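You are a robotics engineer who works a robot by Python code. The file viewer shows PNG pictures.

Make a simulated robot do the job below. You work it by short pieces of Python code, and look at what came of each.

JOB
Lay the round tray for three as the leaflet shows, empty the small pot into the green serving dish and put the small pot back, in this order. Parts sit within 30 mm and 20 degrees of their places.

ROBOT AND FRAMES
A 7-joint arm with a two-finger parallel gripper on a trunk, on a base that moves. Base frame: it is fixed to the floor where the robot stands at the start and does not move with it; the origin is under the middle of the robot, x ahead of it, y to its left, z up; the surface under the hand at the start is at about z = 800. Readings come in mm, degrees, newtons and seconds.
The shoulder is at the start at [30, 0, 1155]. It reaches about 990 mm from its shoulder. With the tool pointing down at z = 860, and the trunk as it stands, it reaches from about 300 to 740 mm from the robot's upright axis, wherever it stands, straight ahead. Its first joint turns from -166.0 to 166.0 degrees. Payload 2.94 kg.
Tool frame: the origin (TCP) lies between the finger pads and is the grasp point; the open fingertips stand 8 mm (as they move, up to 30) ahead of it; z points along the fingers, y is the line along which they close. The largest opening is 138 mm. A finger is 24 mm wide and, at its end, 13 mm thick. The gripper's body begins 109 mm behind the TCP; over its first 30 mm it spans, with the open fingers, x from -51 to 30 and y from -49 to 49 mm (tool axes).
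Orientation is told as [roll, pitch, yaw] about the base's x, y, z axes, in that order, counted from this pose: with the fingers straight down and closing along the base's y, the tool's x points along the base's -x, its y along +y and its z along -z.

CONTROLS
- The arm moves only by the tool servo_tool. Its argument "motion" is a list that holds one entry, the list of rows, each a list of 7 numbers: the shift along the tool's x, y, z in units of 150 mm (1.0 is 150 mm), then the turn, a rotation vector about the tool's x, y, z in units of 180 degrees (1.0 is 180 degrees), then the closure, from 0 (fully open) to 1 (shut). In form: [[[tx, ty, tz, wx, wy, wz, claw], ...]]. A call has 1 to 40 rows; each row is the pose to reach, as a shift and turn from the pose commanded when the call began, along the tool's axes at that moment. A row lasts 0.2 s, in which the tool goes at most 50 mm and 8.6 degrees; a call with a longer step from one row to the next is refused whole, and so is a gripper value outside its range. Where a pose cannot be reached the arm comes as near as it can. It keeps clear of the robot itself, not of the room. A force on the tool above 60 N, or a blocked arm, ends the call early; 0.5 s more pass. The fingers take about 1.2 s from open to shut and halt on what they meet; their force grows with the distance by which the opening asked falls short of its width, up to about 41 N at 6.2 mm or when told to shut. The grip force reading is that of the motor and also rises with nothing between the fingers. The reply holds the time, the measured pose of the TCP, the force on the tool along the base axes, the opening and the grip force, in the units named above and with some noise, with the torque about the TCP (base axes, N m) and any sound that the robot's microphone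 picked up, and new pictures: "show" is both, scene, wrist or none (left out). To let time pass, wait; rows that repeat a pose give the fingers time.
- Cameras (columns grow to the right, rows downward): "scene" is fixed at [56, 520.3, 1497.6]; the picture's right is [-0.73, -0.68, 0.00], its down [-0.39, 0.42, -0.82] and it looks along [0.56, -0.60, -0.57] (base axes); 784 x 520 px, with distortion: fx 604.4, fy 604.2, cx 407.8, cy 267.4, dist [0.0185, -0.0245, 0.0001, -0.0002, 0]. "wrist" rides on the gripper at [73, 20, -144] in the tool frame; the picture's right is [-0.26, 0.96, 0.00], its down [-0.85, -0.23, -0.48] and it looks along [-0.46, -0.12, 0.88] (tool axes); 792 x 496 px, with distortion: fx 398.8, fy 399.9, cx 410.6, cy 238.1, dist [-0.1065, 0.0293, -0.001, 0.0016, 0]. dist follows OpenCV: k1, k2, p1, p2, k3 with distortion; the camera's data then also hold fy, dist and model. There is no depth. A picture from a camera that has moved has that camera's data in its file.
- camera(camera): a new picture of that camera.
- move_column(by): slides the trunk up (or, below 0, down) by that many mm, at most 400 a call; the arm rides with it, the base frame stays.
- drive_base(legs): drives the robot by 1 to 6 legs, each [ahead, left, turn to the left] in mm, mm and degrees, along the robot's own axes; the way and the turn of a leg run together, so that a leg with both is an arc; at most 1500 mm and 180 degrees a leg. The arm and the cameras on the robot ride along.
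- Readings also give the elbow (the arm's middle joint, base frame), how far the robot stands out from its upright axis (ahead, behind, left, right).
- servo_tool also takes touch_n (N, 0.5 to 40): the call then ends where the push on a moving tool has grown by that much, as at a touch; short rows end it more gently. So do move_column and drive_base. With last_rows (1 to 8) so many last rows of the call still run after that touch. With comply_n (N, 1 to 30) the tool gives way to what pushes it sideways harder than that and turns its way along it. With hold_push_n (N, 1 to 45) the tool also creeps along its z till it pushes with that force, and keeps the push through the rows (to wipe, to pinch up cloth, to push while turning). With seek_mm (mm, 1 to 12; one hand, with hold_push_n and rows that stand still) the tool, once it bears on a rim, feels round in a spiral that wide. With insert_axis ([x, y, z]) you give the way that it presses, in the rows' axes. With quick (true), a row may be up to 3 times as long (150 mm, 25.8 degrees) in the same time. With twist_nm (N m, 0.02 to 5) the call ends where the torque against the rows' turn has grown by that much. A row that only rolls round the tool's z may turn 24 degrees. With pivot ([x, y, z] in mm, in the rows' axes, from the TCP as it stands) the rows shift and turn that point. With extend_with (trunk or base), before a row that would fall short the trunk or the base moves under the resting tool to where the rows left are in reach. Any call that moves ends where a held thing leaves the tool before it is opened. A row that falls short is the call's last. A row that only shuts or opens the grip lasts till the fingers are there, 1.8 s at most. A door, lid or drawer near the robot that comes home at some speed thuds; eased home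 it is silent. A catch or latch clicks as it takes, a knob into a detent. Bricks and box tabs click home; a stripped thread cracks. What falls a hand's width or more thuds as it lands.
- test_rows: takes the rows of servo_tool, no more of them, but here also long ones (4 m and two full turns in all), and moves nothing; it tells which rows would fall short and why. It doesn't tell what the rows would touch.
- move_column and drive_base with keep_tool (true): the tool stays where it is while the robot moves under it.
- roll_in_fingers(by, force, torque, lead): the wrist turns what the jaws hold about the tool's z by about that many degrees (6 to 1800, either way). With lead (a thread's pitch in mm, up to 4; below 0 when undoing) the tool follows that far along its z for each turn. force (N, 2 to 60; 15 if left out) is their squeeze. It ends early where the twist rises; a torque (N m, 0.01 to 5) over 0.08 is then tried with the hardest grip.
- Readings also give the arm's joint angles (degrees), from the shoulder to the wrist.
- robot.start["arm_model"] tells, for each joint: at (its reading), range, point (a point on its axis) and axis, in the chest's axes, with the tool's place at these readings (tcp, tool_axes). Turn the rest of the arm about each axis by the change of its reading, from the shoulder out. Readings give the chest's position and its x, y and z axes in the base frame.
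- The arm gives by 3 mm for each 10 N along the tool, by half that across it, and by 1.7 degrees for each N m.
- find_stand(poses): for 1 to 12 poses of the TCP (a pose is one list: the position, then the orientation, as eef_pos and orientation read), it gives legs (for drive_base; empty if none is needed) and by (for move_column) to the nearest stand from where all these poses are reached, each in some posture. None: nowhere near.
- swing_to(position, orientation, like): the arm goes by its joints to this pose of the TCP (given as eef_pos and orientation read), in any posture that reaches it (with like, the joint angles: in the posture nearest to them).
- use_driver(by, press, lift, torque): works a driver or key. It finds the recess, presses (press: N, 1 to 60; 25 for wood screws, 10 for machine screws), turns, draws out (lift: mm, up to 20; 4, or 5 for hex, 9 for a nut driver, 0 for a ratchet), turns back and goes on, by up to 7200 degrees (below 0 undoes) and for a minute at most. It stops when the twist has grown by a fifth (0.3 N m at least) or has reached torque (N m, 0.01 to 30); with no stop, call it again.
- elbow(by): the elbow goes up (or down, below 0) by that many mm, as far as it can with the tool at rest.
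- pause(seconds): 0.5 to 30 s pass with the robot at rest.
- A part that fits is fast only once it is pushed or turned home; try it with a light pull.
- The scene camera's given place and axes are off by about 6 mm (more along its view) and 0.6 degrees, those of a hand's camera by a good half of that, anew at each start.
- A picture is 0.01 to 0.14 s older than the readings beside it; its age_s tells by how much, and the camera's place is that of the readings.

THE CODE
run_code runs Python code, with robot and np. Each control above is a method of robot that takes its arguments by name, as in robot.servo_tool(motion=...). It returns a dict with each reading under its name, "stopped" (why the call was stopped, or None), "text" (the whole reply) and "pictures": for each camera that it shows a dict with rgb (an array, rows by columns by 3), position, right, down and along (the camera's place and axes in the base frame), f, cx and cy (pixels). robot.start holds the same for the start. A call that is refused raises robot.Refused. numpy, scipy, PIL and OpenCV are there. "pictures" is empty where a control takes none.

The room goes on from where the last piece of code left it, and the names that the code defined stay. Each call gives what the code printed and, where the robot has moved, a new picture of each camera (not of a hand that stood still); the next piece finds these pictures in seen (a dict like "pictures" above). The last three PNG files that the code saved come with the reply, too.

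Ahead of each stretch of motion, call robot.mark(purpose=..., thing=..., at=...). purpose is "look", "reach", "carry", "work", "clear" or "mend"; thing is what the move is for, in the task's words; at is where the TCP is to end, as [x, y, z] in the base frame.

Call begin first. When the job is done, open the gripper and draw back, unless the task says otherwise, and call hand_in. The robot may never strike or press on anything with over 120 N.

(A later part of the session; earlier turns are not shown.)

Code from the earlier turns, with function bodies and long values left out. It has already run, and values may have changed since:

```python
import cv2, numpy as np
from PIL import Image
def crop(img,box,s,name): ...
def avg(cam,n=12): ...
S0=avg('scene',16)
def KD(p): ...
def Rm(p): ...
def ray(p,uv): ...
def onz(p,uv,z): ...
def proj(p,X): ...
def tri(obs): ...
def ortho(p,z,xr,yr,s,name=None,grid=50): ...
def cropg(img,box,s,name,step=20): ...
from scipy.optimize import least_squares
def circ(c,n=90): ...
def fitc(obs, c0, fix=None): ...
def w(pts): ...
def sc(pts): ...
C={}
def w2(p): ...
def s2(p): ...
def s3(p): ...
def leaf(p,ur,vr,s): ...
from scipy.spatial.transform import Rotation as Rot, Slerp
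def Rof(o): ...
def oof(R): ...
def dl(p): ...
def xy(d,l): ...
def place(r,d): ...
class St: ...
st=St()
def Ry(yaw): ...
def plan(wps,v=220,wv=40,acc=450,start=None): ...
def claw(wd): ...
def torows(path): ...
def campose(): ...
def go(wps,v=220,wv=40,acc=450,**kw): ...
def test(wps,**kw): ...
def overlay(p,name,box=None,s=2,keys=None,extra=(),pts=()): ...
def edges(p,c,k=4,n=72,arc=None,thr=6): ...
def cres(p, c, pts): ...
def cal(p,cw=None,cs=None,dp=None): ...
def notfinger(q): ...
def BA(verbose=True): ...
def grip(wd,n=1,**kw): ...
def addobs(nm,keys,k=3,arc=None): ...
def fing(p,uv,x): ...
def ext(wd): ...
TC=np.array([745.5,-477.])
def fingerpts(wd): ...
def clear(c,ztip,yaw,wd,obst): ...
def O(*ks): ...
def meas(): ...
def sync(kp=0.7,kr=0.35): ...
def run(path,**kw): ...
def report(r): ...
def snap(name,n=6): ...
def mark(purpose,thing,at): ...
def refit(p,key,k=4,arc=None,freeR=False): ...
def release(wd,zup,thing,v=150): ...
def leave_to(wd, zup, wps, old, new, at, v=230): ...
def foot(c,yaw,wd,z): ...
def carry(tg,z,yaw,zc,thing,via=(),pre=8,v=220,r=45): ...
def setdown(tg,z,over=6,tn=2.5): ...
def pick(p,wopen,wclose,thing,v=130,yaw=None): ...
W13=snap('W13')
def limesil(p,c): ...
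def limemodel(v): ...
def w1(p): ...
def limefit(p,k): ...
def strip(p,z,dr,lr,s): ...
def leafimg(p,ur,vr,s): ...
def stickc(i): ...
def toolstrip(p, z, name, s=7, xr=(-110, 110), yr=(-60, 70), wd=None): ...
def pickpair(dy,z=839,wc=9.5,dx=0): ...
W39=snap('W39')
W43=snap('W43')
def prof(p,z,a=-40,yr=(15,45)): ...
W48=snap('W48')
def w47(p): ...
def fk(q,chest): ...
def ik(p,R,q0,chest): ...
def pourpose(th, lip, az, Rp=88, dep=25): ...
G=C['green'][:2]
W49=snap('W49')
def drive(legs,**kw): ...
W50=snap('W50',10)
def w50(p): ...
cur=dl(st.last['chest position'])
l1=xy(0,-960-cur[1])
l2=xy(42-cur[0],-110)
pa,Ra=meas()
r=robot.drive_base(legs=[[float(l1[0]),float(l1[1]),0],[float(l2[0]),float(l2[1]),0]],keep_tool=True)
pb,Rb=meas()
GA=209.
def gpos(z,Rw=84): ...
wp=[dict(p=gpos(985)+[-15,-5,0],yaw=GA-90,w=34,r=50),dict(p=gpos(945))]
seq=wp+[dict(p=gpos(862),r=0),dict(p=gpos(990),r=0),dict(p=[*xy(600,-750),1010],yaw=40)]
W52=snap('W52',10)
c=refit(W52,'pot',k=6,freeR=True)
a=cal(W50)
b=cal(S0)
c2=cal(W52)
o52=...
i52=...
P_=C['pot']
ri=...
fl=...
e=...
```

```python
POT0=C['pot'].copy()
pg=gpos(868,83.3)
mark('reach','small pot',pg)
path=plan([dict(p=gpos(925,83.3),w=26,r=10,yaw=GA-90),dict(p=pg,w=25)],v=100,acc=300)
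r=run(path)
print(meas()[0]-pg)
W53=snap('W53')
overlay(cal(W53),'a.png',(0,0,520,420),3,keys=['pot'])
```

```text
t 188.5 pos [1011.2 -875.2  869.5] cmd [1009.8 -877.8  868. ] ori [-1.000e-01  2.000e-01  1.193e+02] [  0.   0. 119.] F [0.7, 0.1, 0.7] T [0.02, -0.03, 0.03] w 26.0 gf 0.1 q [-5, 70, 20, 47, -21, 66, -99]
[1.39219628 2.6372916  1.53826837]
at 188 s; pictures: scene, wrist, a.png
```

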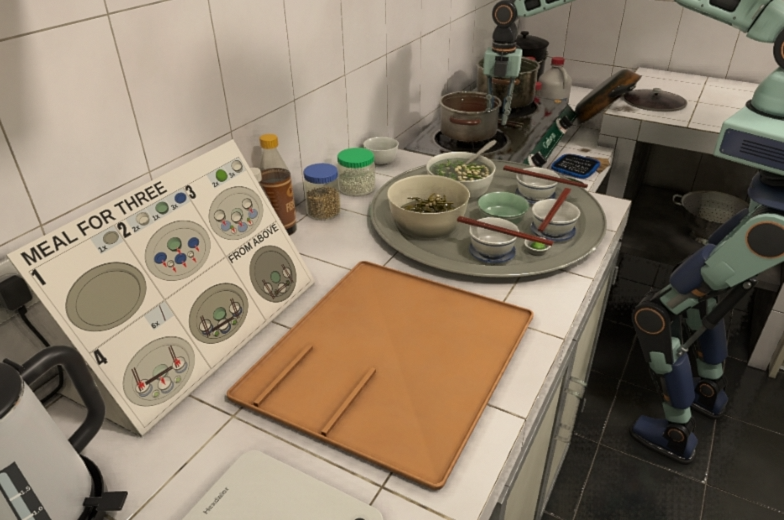

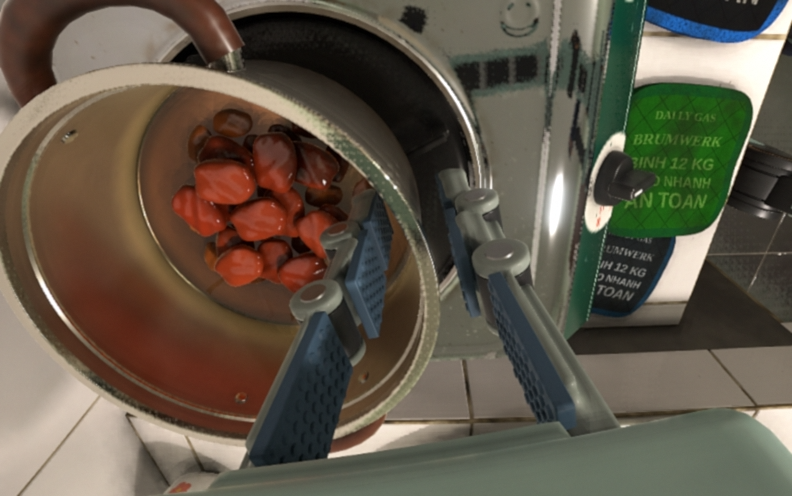

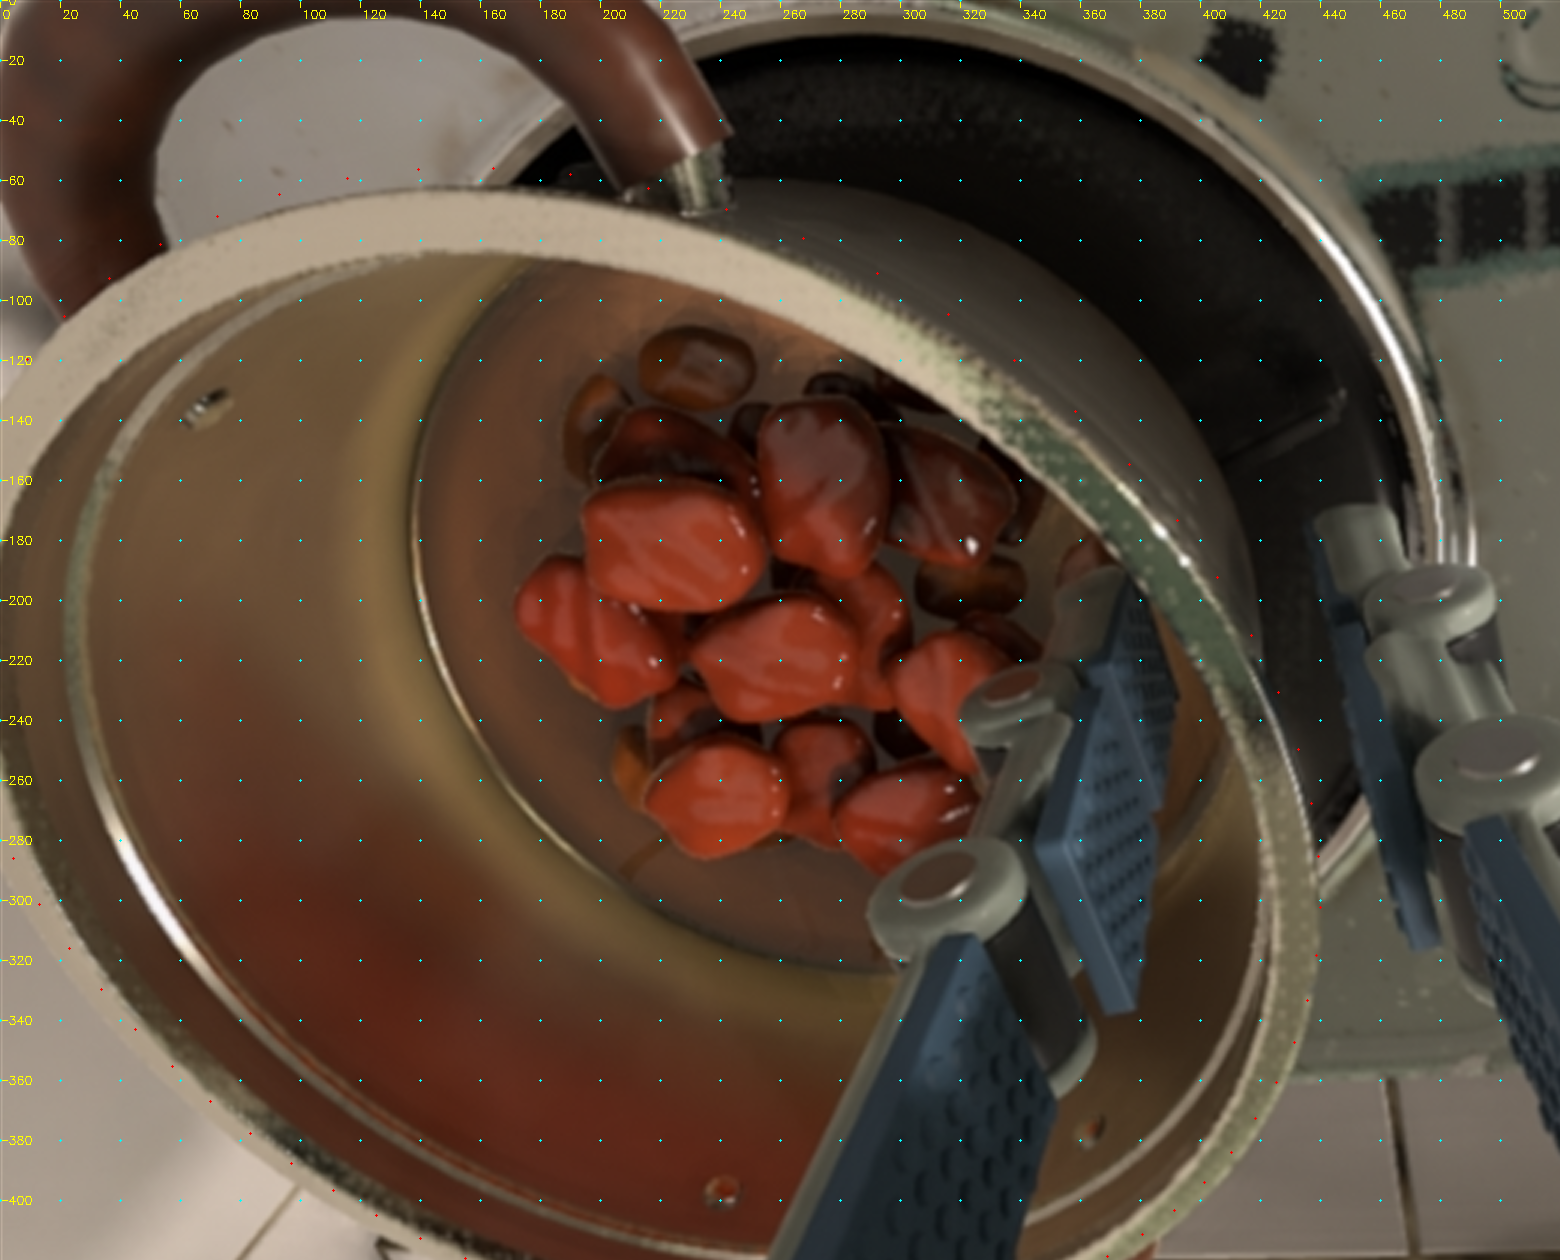

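```python
q=cal(W53)
o53=np.array([(0,420),(130,265),(300,200),(470,186),(700,215),(900,300),(1100,455),(1230,630),(1300,800),(1318,920),(1290,1090),(0,860),(130,1060)])/3
c,e=fitc([(q,o53)],C['pot'],fix=[2,3]); loc=W53['Rt'].T@(c[:3]-W53['tcp']); print(c,e,'pot centre in tool',loc.round(1))
dy=loc[1]+83.3
p1=st.p+st.R@[0,dy,0]; p1[2]=868.5
r=run([(p1,st.R,14.),(p1,st.R,0.),(p1,st.R,0.)])
W54=snap('W54'); PG,RG=meas()
```

```text
[1083.24394694 -836.04611548  892.24408146   88.39235182] 2.8973920234653323 pot centre in tool [  1.2 -82.  -22.6]
t 190.0 pos [1010.  -877.6  867.9] cmd [1009.7 -876.6  868.5] ori [-1.000e-01  2.000e-01  1.188e+02] [-0.000e+00  1.000e-01  1.191e+02] F [0.8, 0.5, 0.4] T [-0.03, 0.03, 0.0] w 2.9 gf 38.2 q [-4, 69, 20, 47, -21, 66, -98]
    ['mean force: [0.58, 0.65, -0.21]']
at 191 s; pictures: scene, wrist
```

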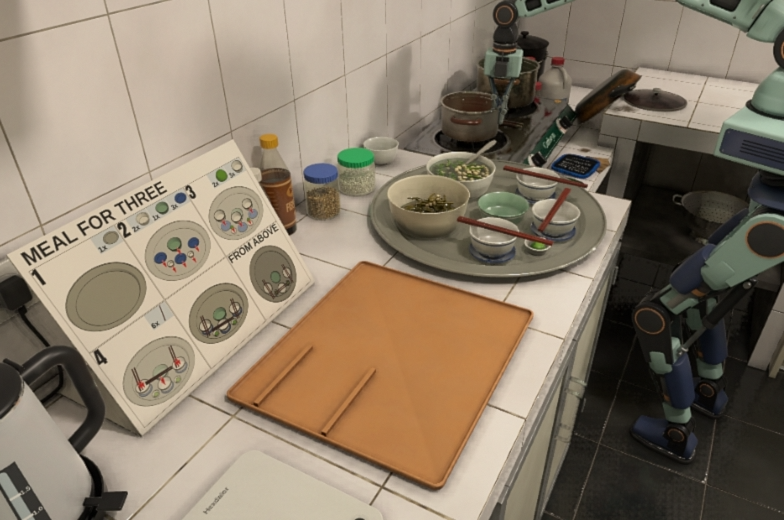

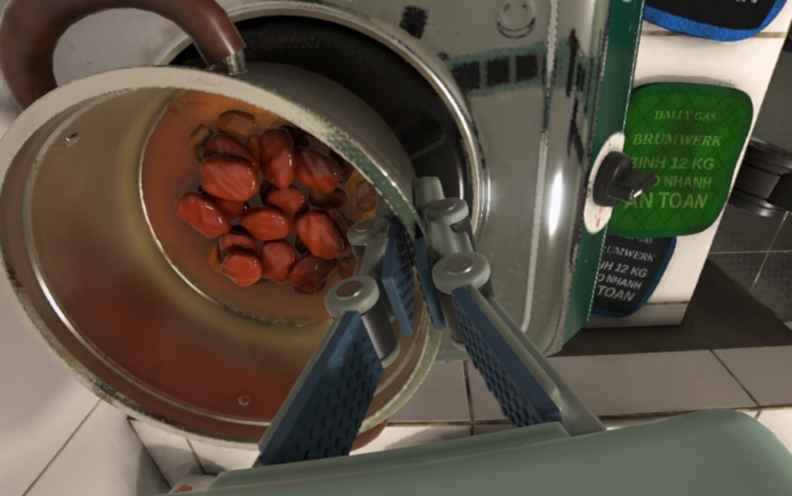

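```python
mark('carry','small pot',[*xy(555,-560),1050])
r=go([dict(p=[st.p[0],st.p[1],900],r=10,v=70),dict(p=[st.p[0]-8,st.p[1]+2,960],v=120)],v=120,acc=250)
W55=snap('W55',10)
def potfit(p,c0,R0_=None,k=6):
    # rim circle of the held pot in the tool frame: centre and tilt
    pass
q=cal(W55); cc=np.r_[W55['tcp']+W55['Rt']@(RG.T@(C['pot'][:3]-PG)),88.4]
im1=cropg(W54['rgb'],(0,0,520,460),1.5,None,0); im2=cropg(W55['rgb'],(0,0,520,460),1.5,None,0)
Image.fromarray(np.hstack([im1,im2])).save('a.png')
```

```text
t 193.1 pos [1002.  -876.   958.5] cmd [1001.9 -875.3  960. ] ori [  0.3   0.2 118.7] [-0.00e+00  1.00e-01  1.19e+02] F [-0.5, 0.5, -5.5] T [-0.21, 0.34, 0.0] w 2.9 gf 38.5 q [-4, 61, 21, 49, -19, 73, -98]
at 195 s; pictures: scene, wrist, a.png
```

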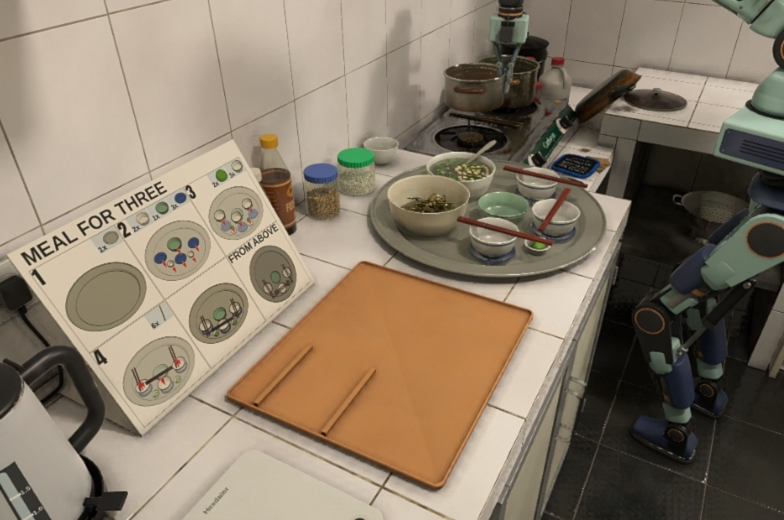

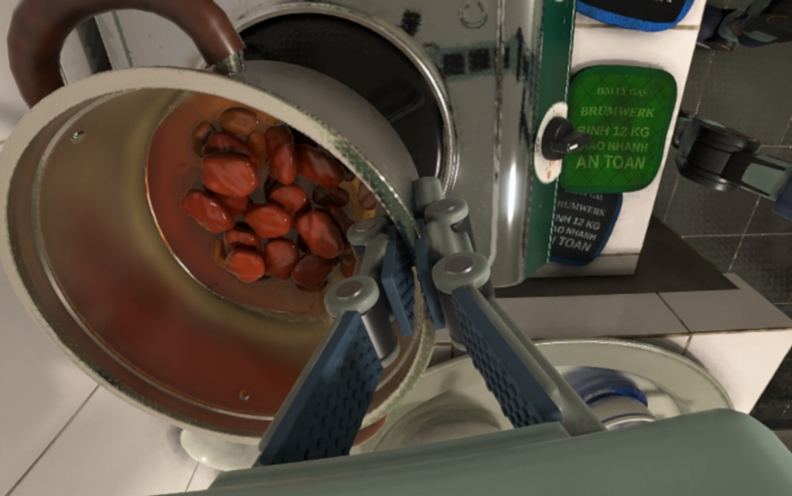

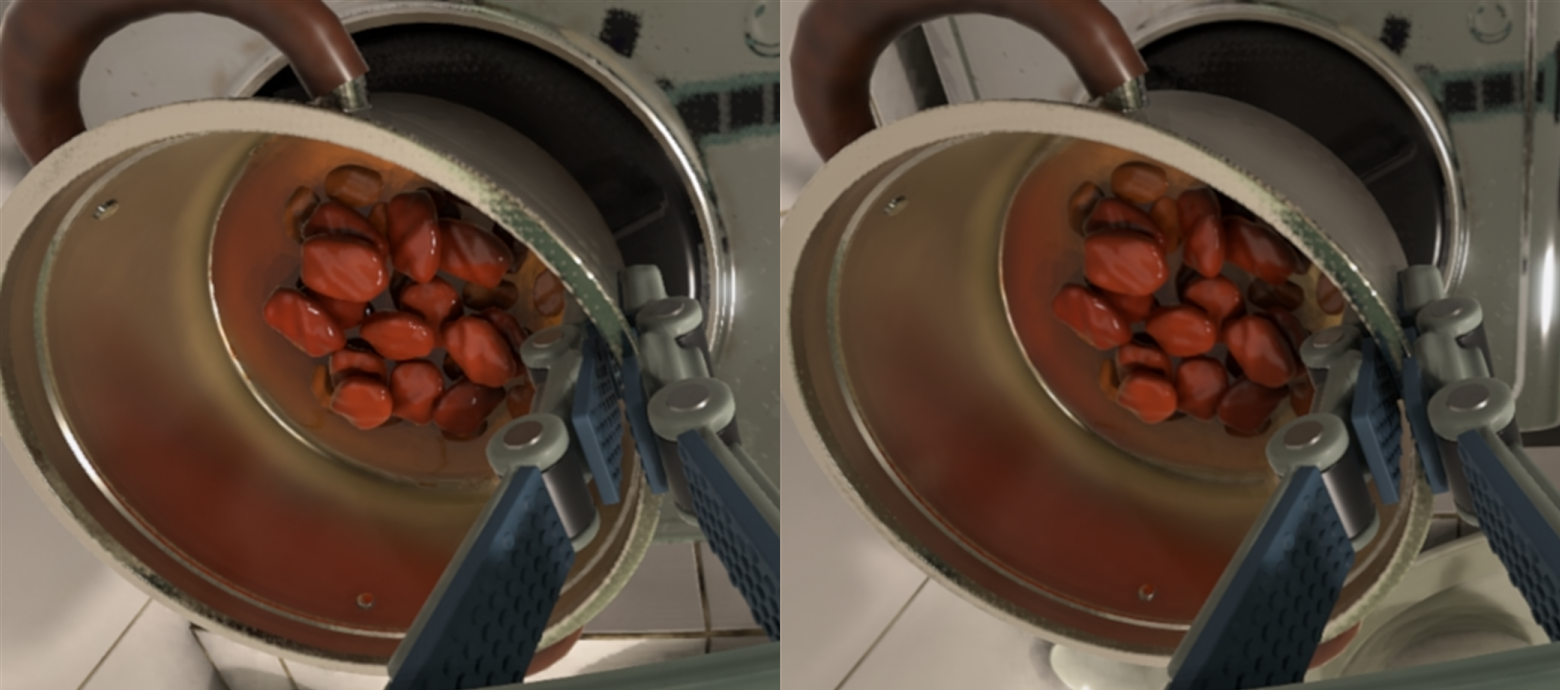

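```python
def toolcam(p):
    q=dict(p); q['tcp']=np.zeros(3); q['Rt']=np.eye(3); return cal(q)
def potring(v,R,h,n=360):
    # v: rim centre (3) and tilt (2) in the tool frame; h: depth below the rim
    Q=Rot.from_rotvec([np.radians(v[3]),np.radians(v[4]),0]).as_matrix(); t=np.linspace(0,2*np.pi,n,endpoint=False)
    return v[:3]+np.c_[R*np.cos(t),R*np.sin(t),np.full(n,h)]@Q.T
def ringedges(p,v,R,h,k):
    q=toolcam(p); uv=proj(q,potring(v,R,h,120)); tg=np.roll(uv,-1,0)-np.roll(uv,1,0); tg/=np.linalg.norm(tg,axis=1)[:,None]; nr=np.c_[tg[:,1],-tg[:,0]]
    return uv,nr
def potfit(p,sets,v0):
    q=toolcam(p)
    def f(v):
        o=[]
        for R,h,pts in sets:
            u=proj(q,potring(v,R,h,1440)); pts=np.array(pts,float); d=np.linalg.norm(pts[:,None]-u[None],axis=2); i=d.argmin(1)
            tg=u[(i+1)%1440]-u[i-1]; tg/=np.linalg.norm(tg,axis=1)[:,None]; o+=list((pts-u[i])[:,0]*tg[:,1]-(pts-u[i])[:,1]*tg[:,0])
        return np.array(o)
    s=least_squares(f,v0,loss='soft_l1',diff_step=1e-3,x_scale=1); return s.x,np.std(s.fun)
def r55(pts): return (np.array(pts,float)-[780,0])/1.5
PV,e=potfit(W55,[(88.4,0,r55([(781,215),(850,140),(1020,100),(1150,118),(1280,190),(1380,290),(1432,470),(790,435),(870,540),(1000,625),(1140,668)])),
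 (82,0,r55([(790,330),(830,205),(920,145),(1030,129),(1150,152),(1260,215)])),(82,86,r55([(1050,160),(1010,215),(1000,270),(1020,350),(1080,425),(1170,475)]))],np.array([1,-83,-24,1.,1.]))
print(PV.round(1),e)
im=cropg(W55['rgb'],(0,0,520,460),2.5,None,0)
for R,h in((88.4,0),(82,0),(82,86)):
    for u in proj(toolcam(W55),potring(PV,R,h,90))*2.5: cv2.circle(im,(int(u[0]),int(u[1])),1,(0,255,0),-1)
Image.fromarray(im).save('a.png')
print(refit(W43,'green'),refit(W39,'green'),refit(W48,'green'),refit(W49,'green'))
print('spoon',tri([(cal(W49),(211,104)),(cal(S0),s2([727,52])),(cal(W13),(54,471))]))
```

```text
[  0.4 -81.1 -24.6  -2.5  -1. ] 3.140829426138101
green refit [ 704.9 -482.5  846.6   56.1] shift [ 0.1 -0.2  0.   0. ] inl 53 / 59
green refit [ 705.  -482.1  846.6   56.1] shift [0.2 0.2 0.  0. ] inl 47 / 56
green refit [ 706.2 -480.7  846.6   56.1] shift [1.4 1.6 0.  0. ] inl 42 / 53
green refit [ 704.  -481.5  846.6   56.1] shift [-0.8  0.8  0.   0. ] inl 51 / 59
[ 704.87766298 -482.50634944  846.6          56.1       ] [ 705.01753841 -482.09522151  846.6          56.1       ] [ 706.24261638 -480.69659464  846.6          56.1       ] [ 703.9554908  -481.45136395  846.6          56.1       ]
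spoon (array([ 855.50410883, -651.22576219,  897.96876933]), [array([ 0.5, -1.7]), array([-0.3, -0.7]), array([ 5.8, -2.1])])
at 195 s; pictures: a.png
```

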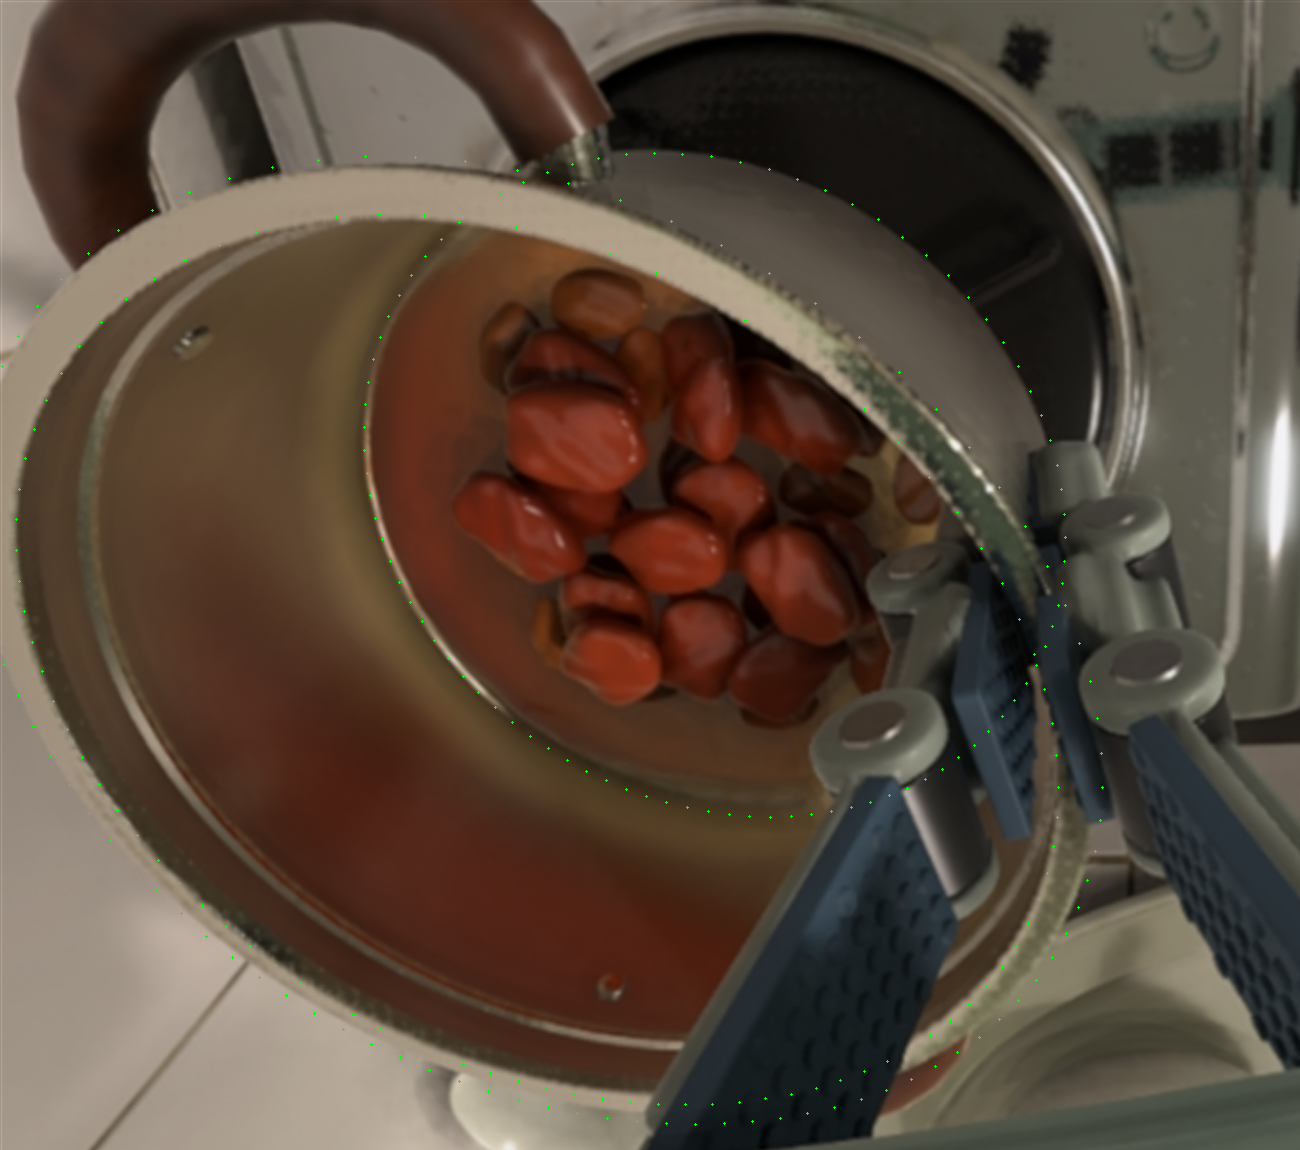

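```python
G=np.array([705,-482.]); C['big'][:2]=[819.5,-358.8]; C['soup'][:2]=[862.5,-524.5]
def potpts(v):
    P=[potring(v,85,h,72) for h in np.linspace(6,88,9)]+[potring(v,88.5,0,72),potring(v,88.5,4,72),potring(v,60,88,36),potring(v,30,88,18)]
    Q=Rot.from_rotvec([np.radians(v[3]),np.radians(v[4]),0]).as_matrix(); t=np.linspace(-np.pi/2,np.pi/2,13)
    for s in(-1,1):
        for h in(14,28): P.append(v[:3]+np.c_[s*(80+45*np.cos(t)),45*np.sin(t),np.full(13,h)]@Q.T)
    return np.vstack(P)
def handpts():
    P=[]
    for z in np.linspace(-109,-200,7):
        for x in np.linspace(-56,36,6):
            for y in(-52,52): P.append((x,y,z))
    t=np.linspace(0,2*np.pi,16,endpoint=False)
    for z in np.linspace(-200,-315,9): P+=list(np.c_[(45 if z>-235 else 58)*np.cos(t),45*np.sin(t),np.full(16,z)])
    for dx in(-20,28):
        for dy in(-25,25):
            for dz in(-35,15): P.append((73+dx,20+dy,-144+dz))
    return np.array(P)
HP=handpts()
def obstacles():
    t=np.linspace(0,2*np.pi,72,endpoint=False); ob={}
    for k in('big','soup','bL','bM','bR','green','cL','cR'): ob[k]=C[k]
    return ob
spoon=np.linspace([856,-652,902],[865,-560,865],12)
def stickline(c,yaw): return np.array([[*(c+s*np.array([np.cos(np.radians(yaw)),np.sin(np.radians(yaw))])),865] for s in np.linspace(-100,100,41)])
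LINES={'spoon':spoon,'stL':stickline(np.array([626.5,-368.5]),15),'stM':stickline(np.array([598,-519.]),105),'stR':stickline(np.array([700.4,-630]),15)}
def clearance(p,R,v=None):
    X=p+np.vstack([potpts(PV if v is None else v),HP])@R.T; out={}
    for k,o in obstacles().items():
        dr=np.linalg.norm(X[:,:2]-o[:2],axis=1)-o[3]; dz=X[:,2]-o[2]
        out[k]=np.where(dr<0,dz if k!='green' else np.hypot(dr,np.maximum(dz,0)),np.hypot(dr,np.maximum(dz,0))).min()
    for k,Lp in LINES.items(): out[k]=np.linalg.norm(X[:,None]-Lp[None],axis=2).min()-7
    dr=np.linalg.norm(X[:,:2]-TC,axis=1)-260; out['tray']=np.hypot(np.maximum(dr,0),np.maximum(X[:,2]-824,0)).min()
    k=min(out,key=out.get); return round(float(out[k]),1),k
def lipof(v): return potring(v,81.5,0,4)[3]
def pour(th,zl,back=22,az=-74,v=None,side=0):
    # th: tilt of the hand; the lip's inner edge stays 'back' mm before the dish's middle
    u=np.array([np.cos(np.radians(az)),np.sin(np.radians(az)),0]); ax=np.cross([0,0,1],u)
    R=Rot.from_rotvec(ax*np.radians(th)).as_matrix()@Ry(az+90)
    lip=np.array([*G,zl])-back*u+side*ax
    return lip-R@lipof(PV if v is None else v),R
print(lipof(PV))
for az in(-80,-74,-66):
    row=[]
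    for th in(40,55,70,80,90,100,110,120,130,140):
        for zl in range(858,990,2):
            c_,k=clearance(*pour(th,zl,az=az))
            if c_>=12: break
        row.append((th,zl,k))
    print(az,row)
```

```text
[   0.41242137 -162.5337901   -20.95324938]
-80 [(40, 950, 'big'), (55, 932, 'big'), (70, 910, 'big'), (80, 896, 'big'), (90, 880, 'big'), (100, 870, 'big'), (110, 862, 'big'), (120, 866, 'tray'), (130, 922, 'tray'), (140, 986, 'tray')]
-74 [(40, 946, 'big'), (55, 926, 'big'), (70, 904, 'big'), (80, 888, 'big'), (90, 876, 'big'), (100, 866, 'big'), (110, 860, 'big'), (120, 868, 'tray'), (130, 926, 'tray'), (140, 986, 'tray')]
-66 [(40, 938, 'bL'), (55, 922, 'bL'), (70, 900, 'bL'), (80, 886, 'bL'), (90, 872, 'bL'), (100, 862, 'big'), (110, 858, 'big'), (120, 870, 'tray'), (130, 930, 'tray'), (140, 986, 'tray')]
at 195 s; pictures: none, as the robot has not moved
```

```python
from scipy.interpolate import PchipInterpolator
AZ=-72.
def lippose(s,v=None):
    lip=np.array(s[:3]); az,th=s[3],s[4]
    u=np.array([np.cos(np.radians(az)),np.sin(np.radians(az)),0]); ax=np.cross([0,0,1],u)
    R=Rot.from_rotvec(ax*np.radians(th)).as_matrix()@Ry(az+90)
    return lip-R@lipof(PV if v is None else v),R
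UU=np.array([np.cos(np.radians(AZ)),np.sin(np.radians(AZ))])
def lipstate(th,zl,back=22,side=0): return [*(G-back*UU+side*np.array([-UU[1],UU[0]])),zl,AZ,th]
def lippath(S,v=160,wv=25,acc=250,wd=0.):
    S=np.array(S,float); d=np.r_[0,np.cumsum(np.linalg.norm(np.diff(S,axis=0)*[1,1,1,3,4],axis=1))]
    f=PchipInterpolator(d,S); U=np.linspace(0,d[-1],600); PP=[lippose(f(u)) for u in U]
    X=np.array([p for p,_ in PP]); RR=Rot.from_matrix(np.array([R for _,R in PP]))
    ds=np.maximum.reduce([np.linalg.norm(np.diff(X,axis=0),axis=1),np.linalg.norm(np.diff(f(U)[:,:3],axis=0),axis=1),np.degrees((RR[1:]*RR[:-1].inv()).magnitude())*v/wv])
    s=np.r_[0,np.cumsum(ds)]; vm=np.minimum(v,np.sqrt(15**2+2*acc*np.minimum(s,s[-1]-s)))
    Tt=np.r_[0,np.cumsum(ds/(0.5*(vm[1:]+vm[:-1])))]; N=int(np.ceil(Tt[-1]/0.2))
    return [(*lippose(f(u)),wd) for u in np.interp(np.linspace(0,Tt[-1],N+1)[1:],Tt,U)]
s0=[*(st.p+st.R@lipof(PV)),oof(st.R)[2]-90,0]; print(np.round(s0))
S=[s0,[1105,-785,1025,17,0],[900,-640,1038,-35,10],[745,-503,992,-66,36],lipstate(62,925,back=24)]
path=lippath(S); print(len(path),[clearance(p,R) for p,R,_ in path[::2]])
print(robot.test_rows(motion=[torows(path[:40])])['text'])
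print([round(float((p+potpts(PV)@R.T)[:,2].min())) for p,R,_ in path[::2]])
```

```text
[1145. -798.  980.   29.    0.]
30 [(156.3, 'tray'), (153.2, 'tray'), (119.8, 'spoon'), (76.9, 'spoon'), (53.4, 'spoon'), (55.1, 'spoon'), (52.3, 'spoon'), (43.6, 'spoon'), (62.3, 'spoon'), (70.9, 'soup'), (63.5, 'soup'), (50.4, 'big'), (38.6, 'big'), (28.3, 'big'), (23.5, 'big')]
every row is in reach
[896, 925, 939, 944, 946, 949, 950, 951, 949, 942, 933, 922, 910, 896, 886]
at 198 s; pictures: scene, wrist
```

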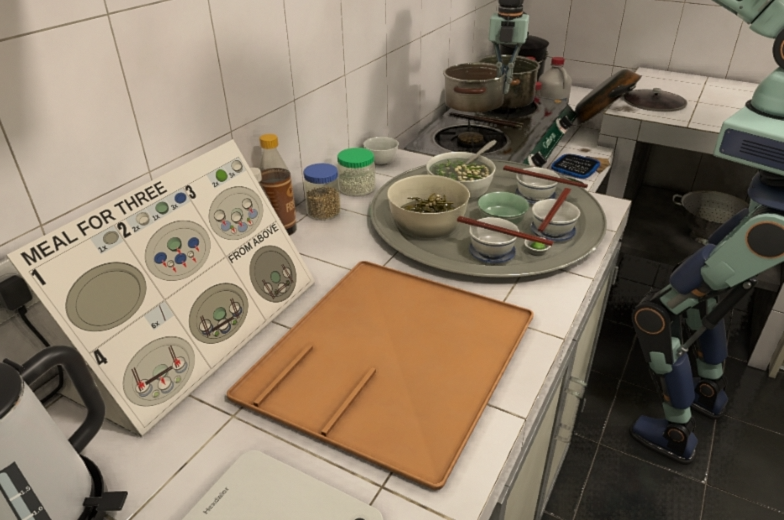

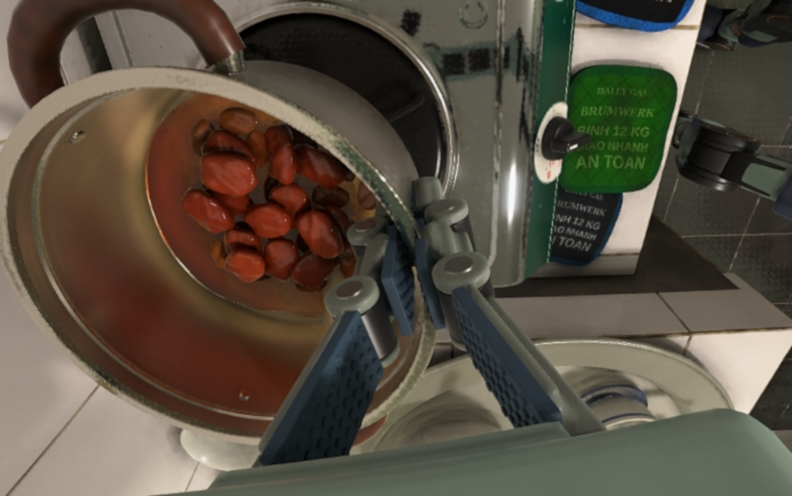

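```python
mark('carry','small pot',path[-1][0])
r=run(path)
W56=snap('W56',6)
im=cropg(W56['rgb'],(0,0,520,496),2.5,None,0)
for R,h in((88.4,0),(82,0),(82,86)):
    for u in proj(toolcam(W56),potring(PV,R,h,90))*2.5: cv2.circle(im,(int(u[0]),int(u[1])),1,(0,255,0),-1)
Image.fromarray(im).save('a.png')
cropg(robot.camera(camera='scene')['pictures']['scene']['rgb'],(380,20,660,290),4,'b.png',0)
```

```text
t 204.4 pos [ 668.3 -370.  1059.7] cmd [ 668.7 -368.9 1058.7] ori [62.2 -0.5 18.1] [62.  0. 18.] F [-0.6, -0.1, -5.0] T [0.09, 0.02, 0.02] w 2.9 gf 38.4 q [-17, 57, 49, 83, 38, 29, -10]
at 206 s; pictures: scene, wrist, a.png, b.png
```

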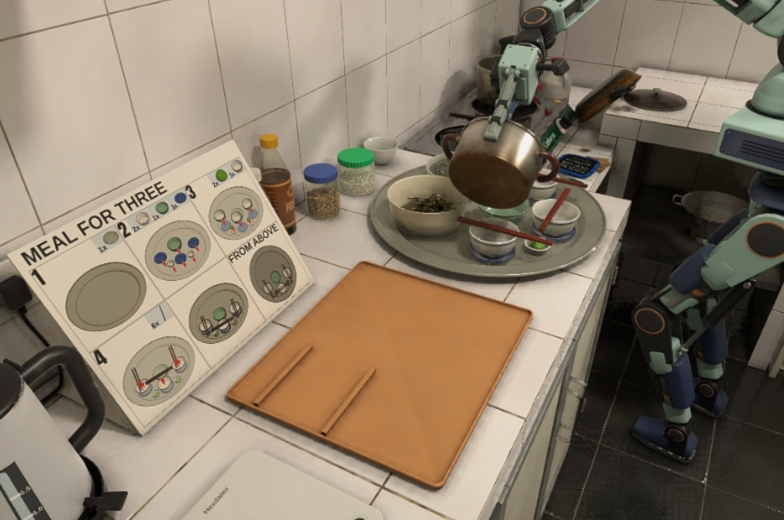

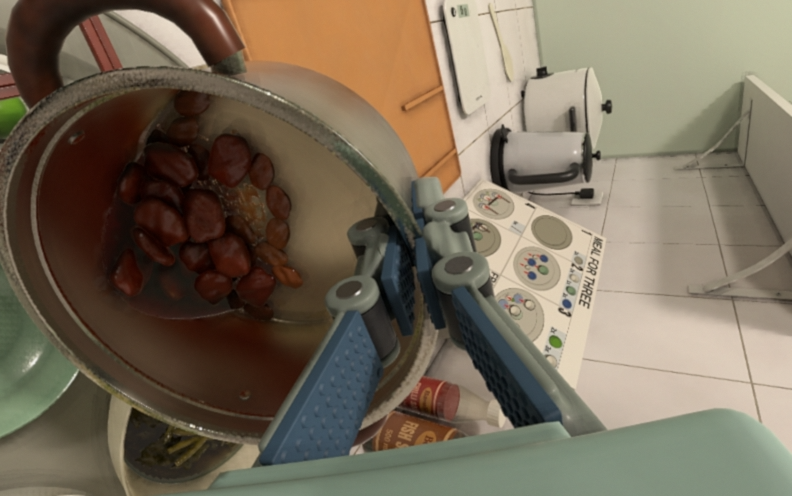

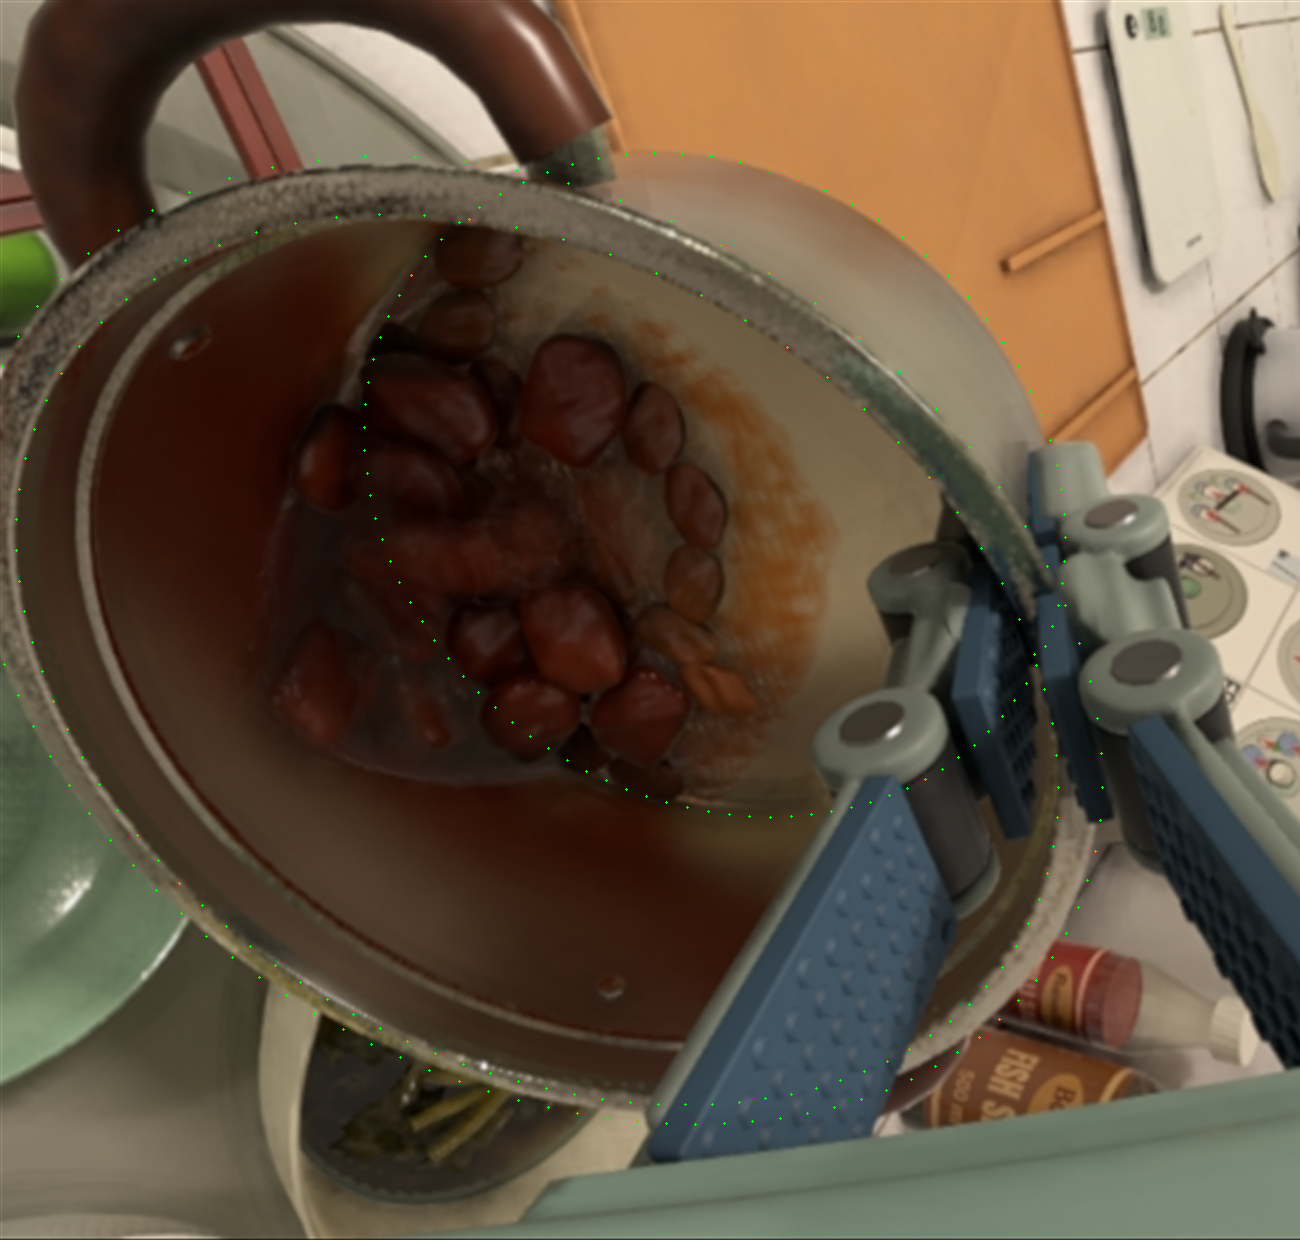

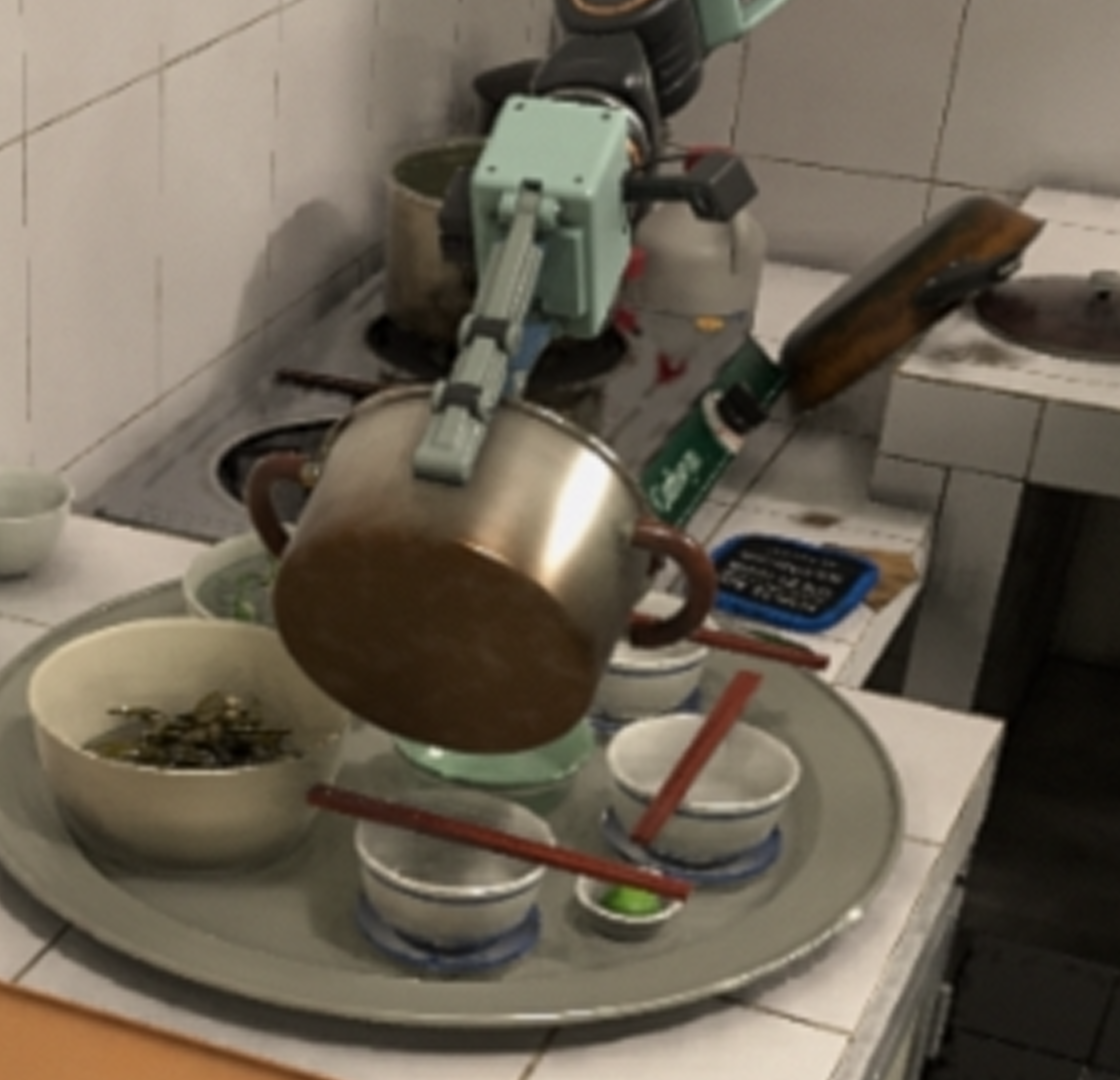

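```python
def curstate():
    o=Rot.from_matrix(st.R@Ry(AZ+90).T).magnitude()
    return [*(st.p+st.R@lipof(PV)),AZ,np.degrees(o)]
def look(name):
    p=snap(name,1)
    im=cropg(np.clip(255*(p['rgb']/255.)**0.7,0,255).astype(np.uint8),(0,0,520,496),2.5,None,0)
    for R,h in((88.4,0),(82,0)):
        for u in proj(toolcam(p),potring(PV,R,h,90))*2.5: cv2.circle(im,(int(u[0]),int(u[1])),1,(0,255,0),-1)
    X=circ([*G,846.6,56.1],72); q=cal(p); ok=((X-q['position'])@q['along'])>0.55*np.linalg.norm(X-q['position'],axis=1)
    for u in proj(q,X[ok])*2.5: cv2.circle(im,(int(u[0]),int(u[1])),1,(255,0,255),-1)
    Image.fromarray(im).save('a.png')
    cropg(robot.camera(camera='scene')['pictures']['scene']['rgb'],(380,20,660,290),4,'b.png',0)
    return p
S=[curstate(),lipstate(72,905,back=24),lipstate(83,888,back=24)]
path=lippath(S,v=60,wv=9,acc=120); print(len(path),min(clearance(p,R) for p,R,_ in path[::3]))
mark('work','small pot',path[-1][0])
r=run(path)
W57=look('W57')
```

```text
14 (15.5, 'stL')
t 209.5 pos [ 686.4 -421.6 1048. ] cmd [ 685.4 -420.4 1046.8] ori [82.8  0.2 18. ] [83.  0. 18.] F [0.4, -0.2, -5.4] T [-0.1, 0.02, -0.02] w 2.9 gf 37.8 q [2, 79, 67, 91, 42, 28, -37]
at 210 s; pictures: scene, wrist, a.png, b.png
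```

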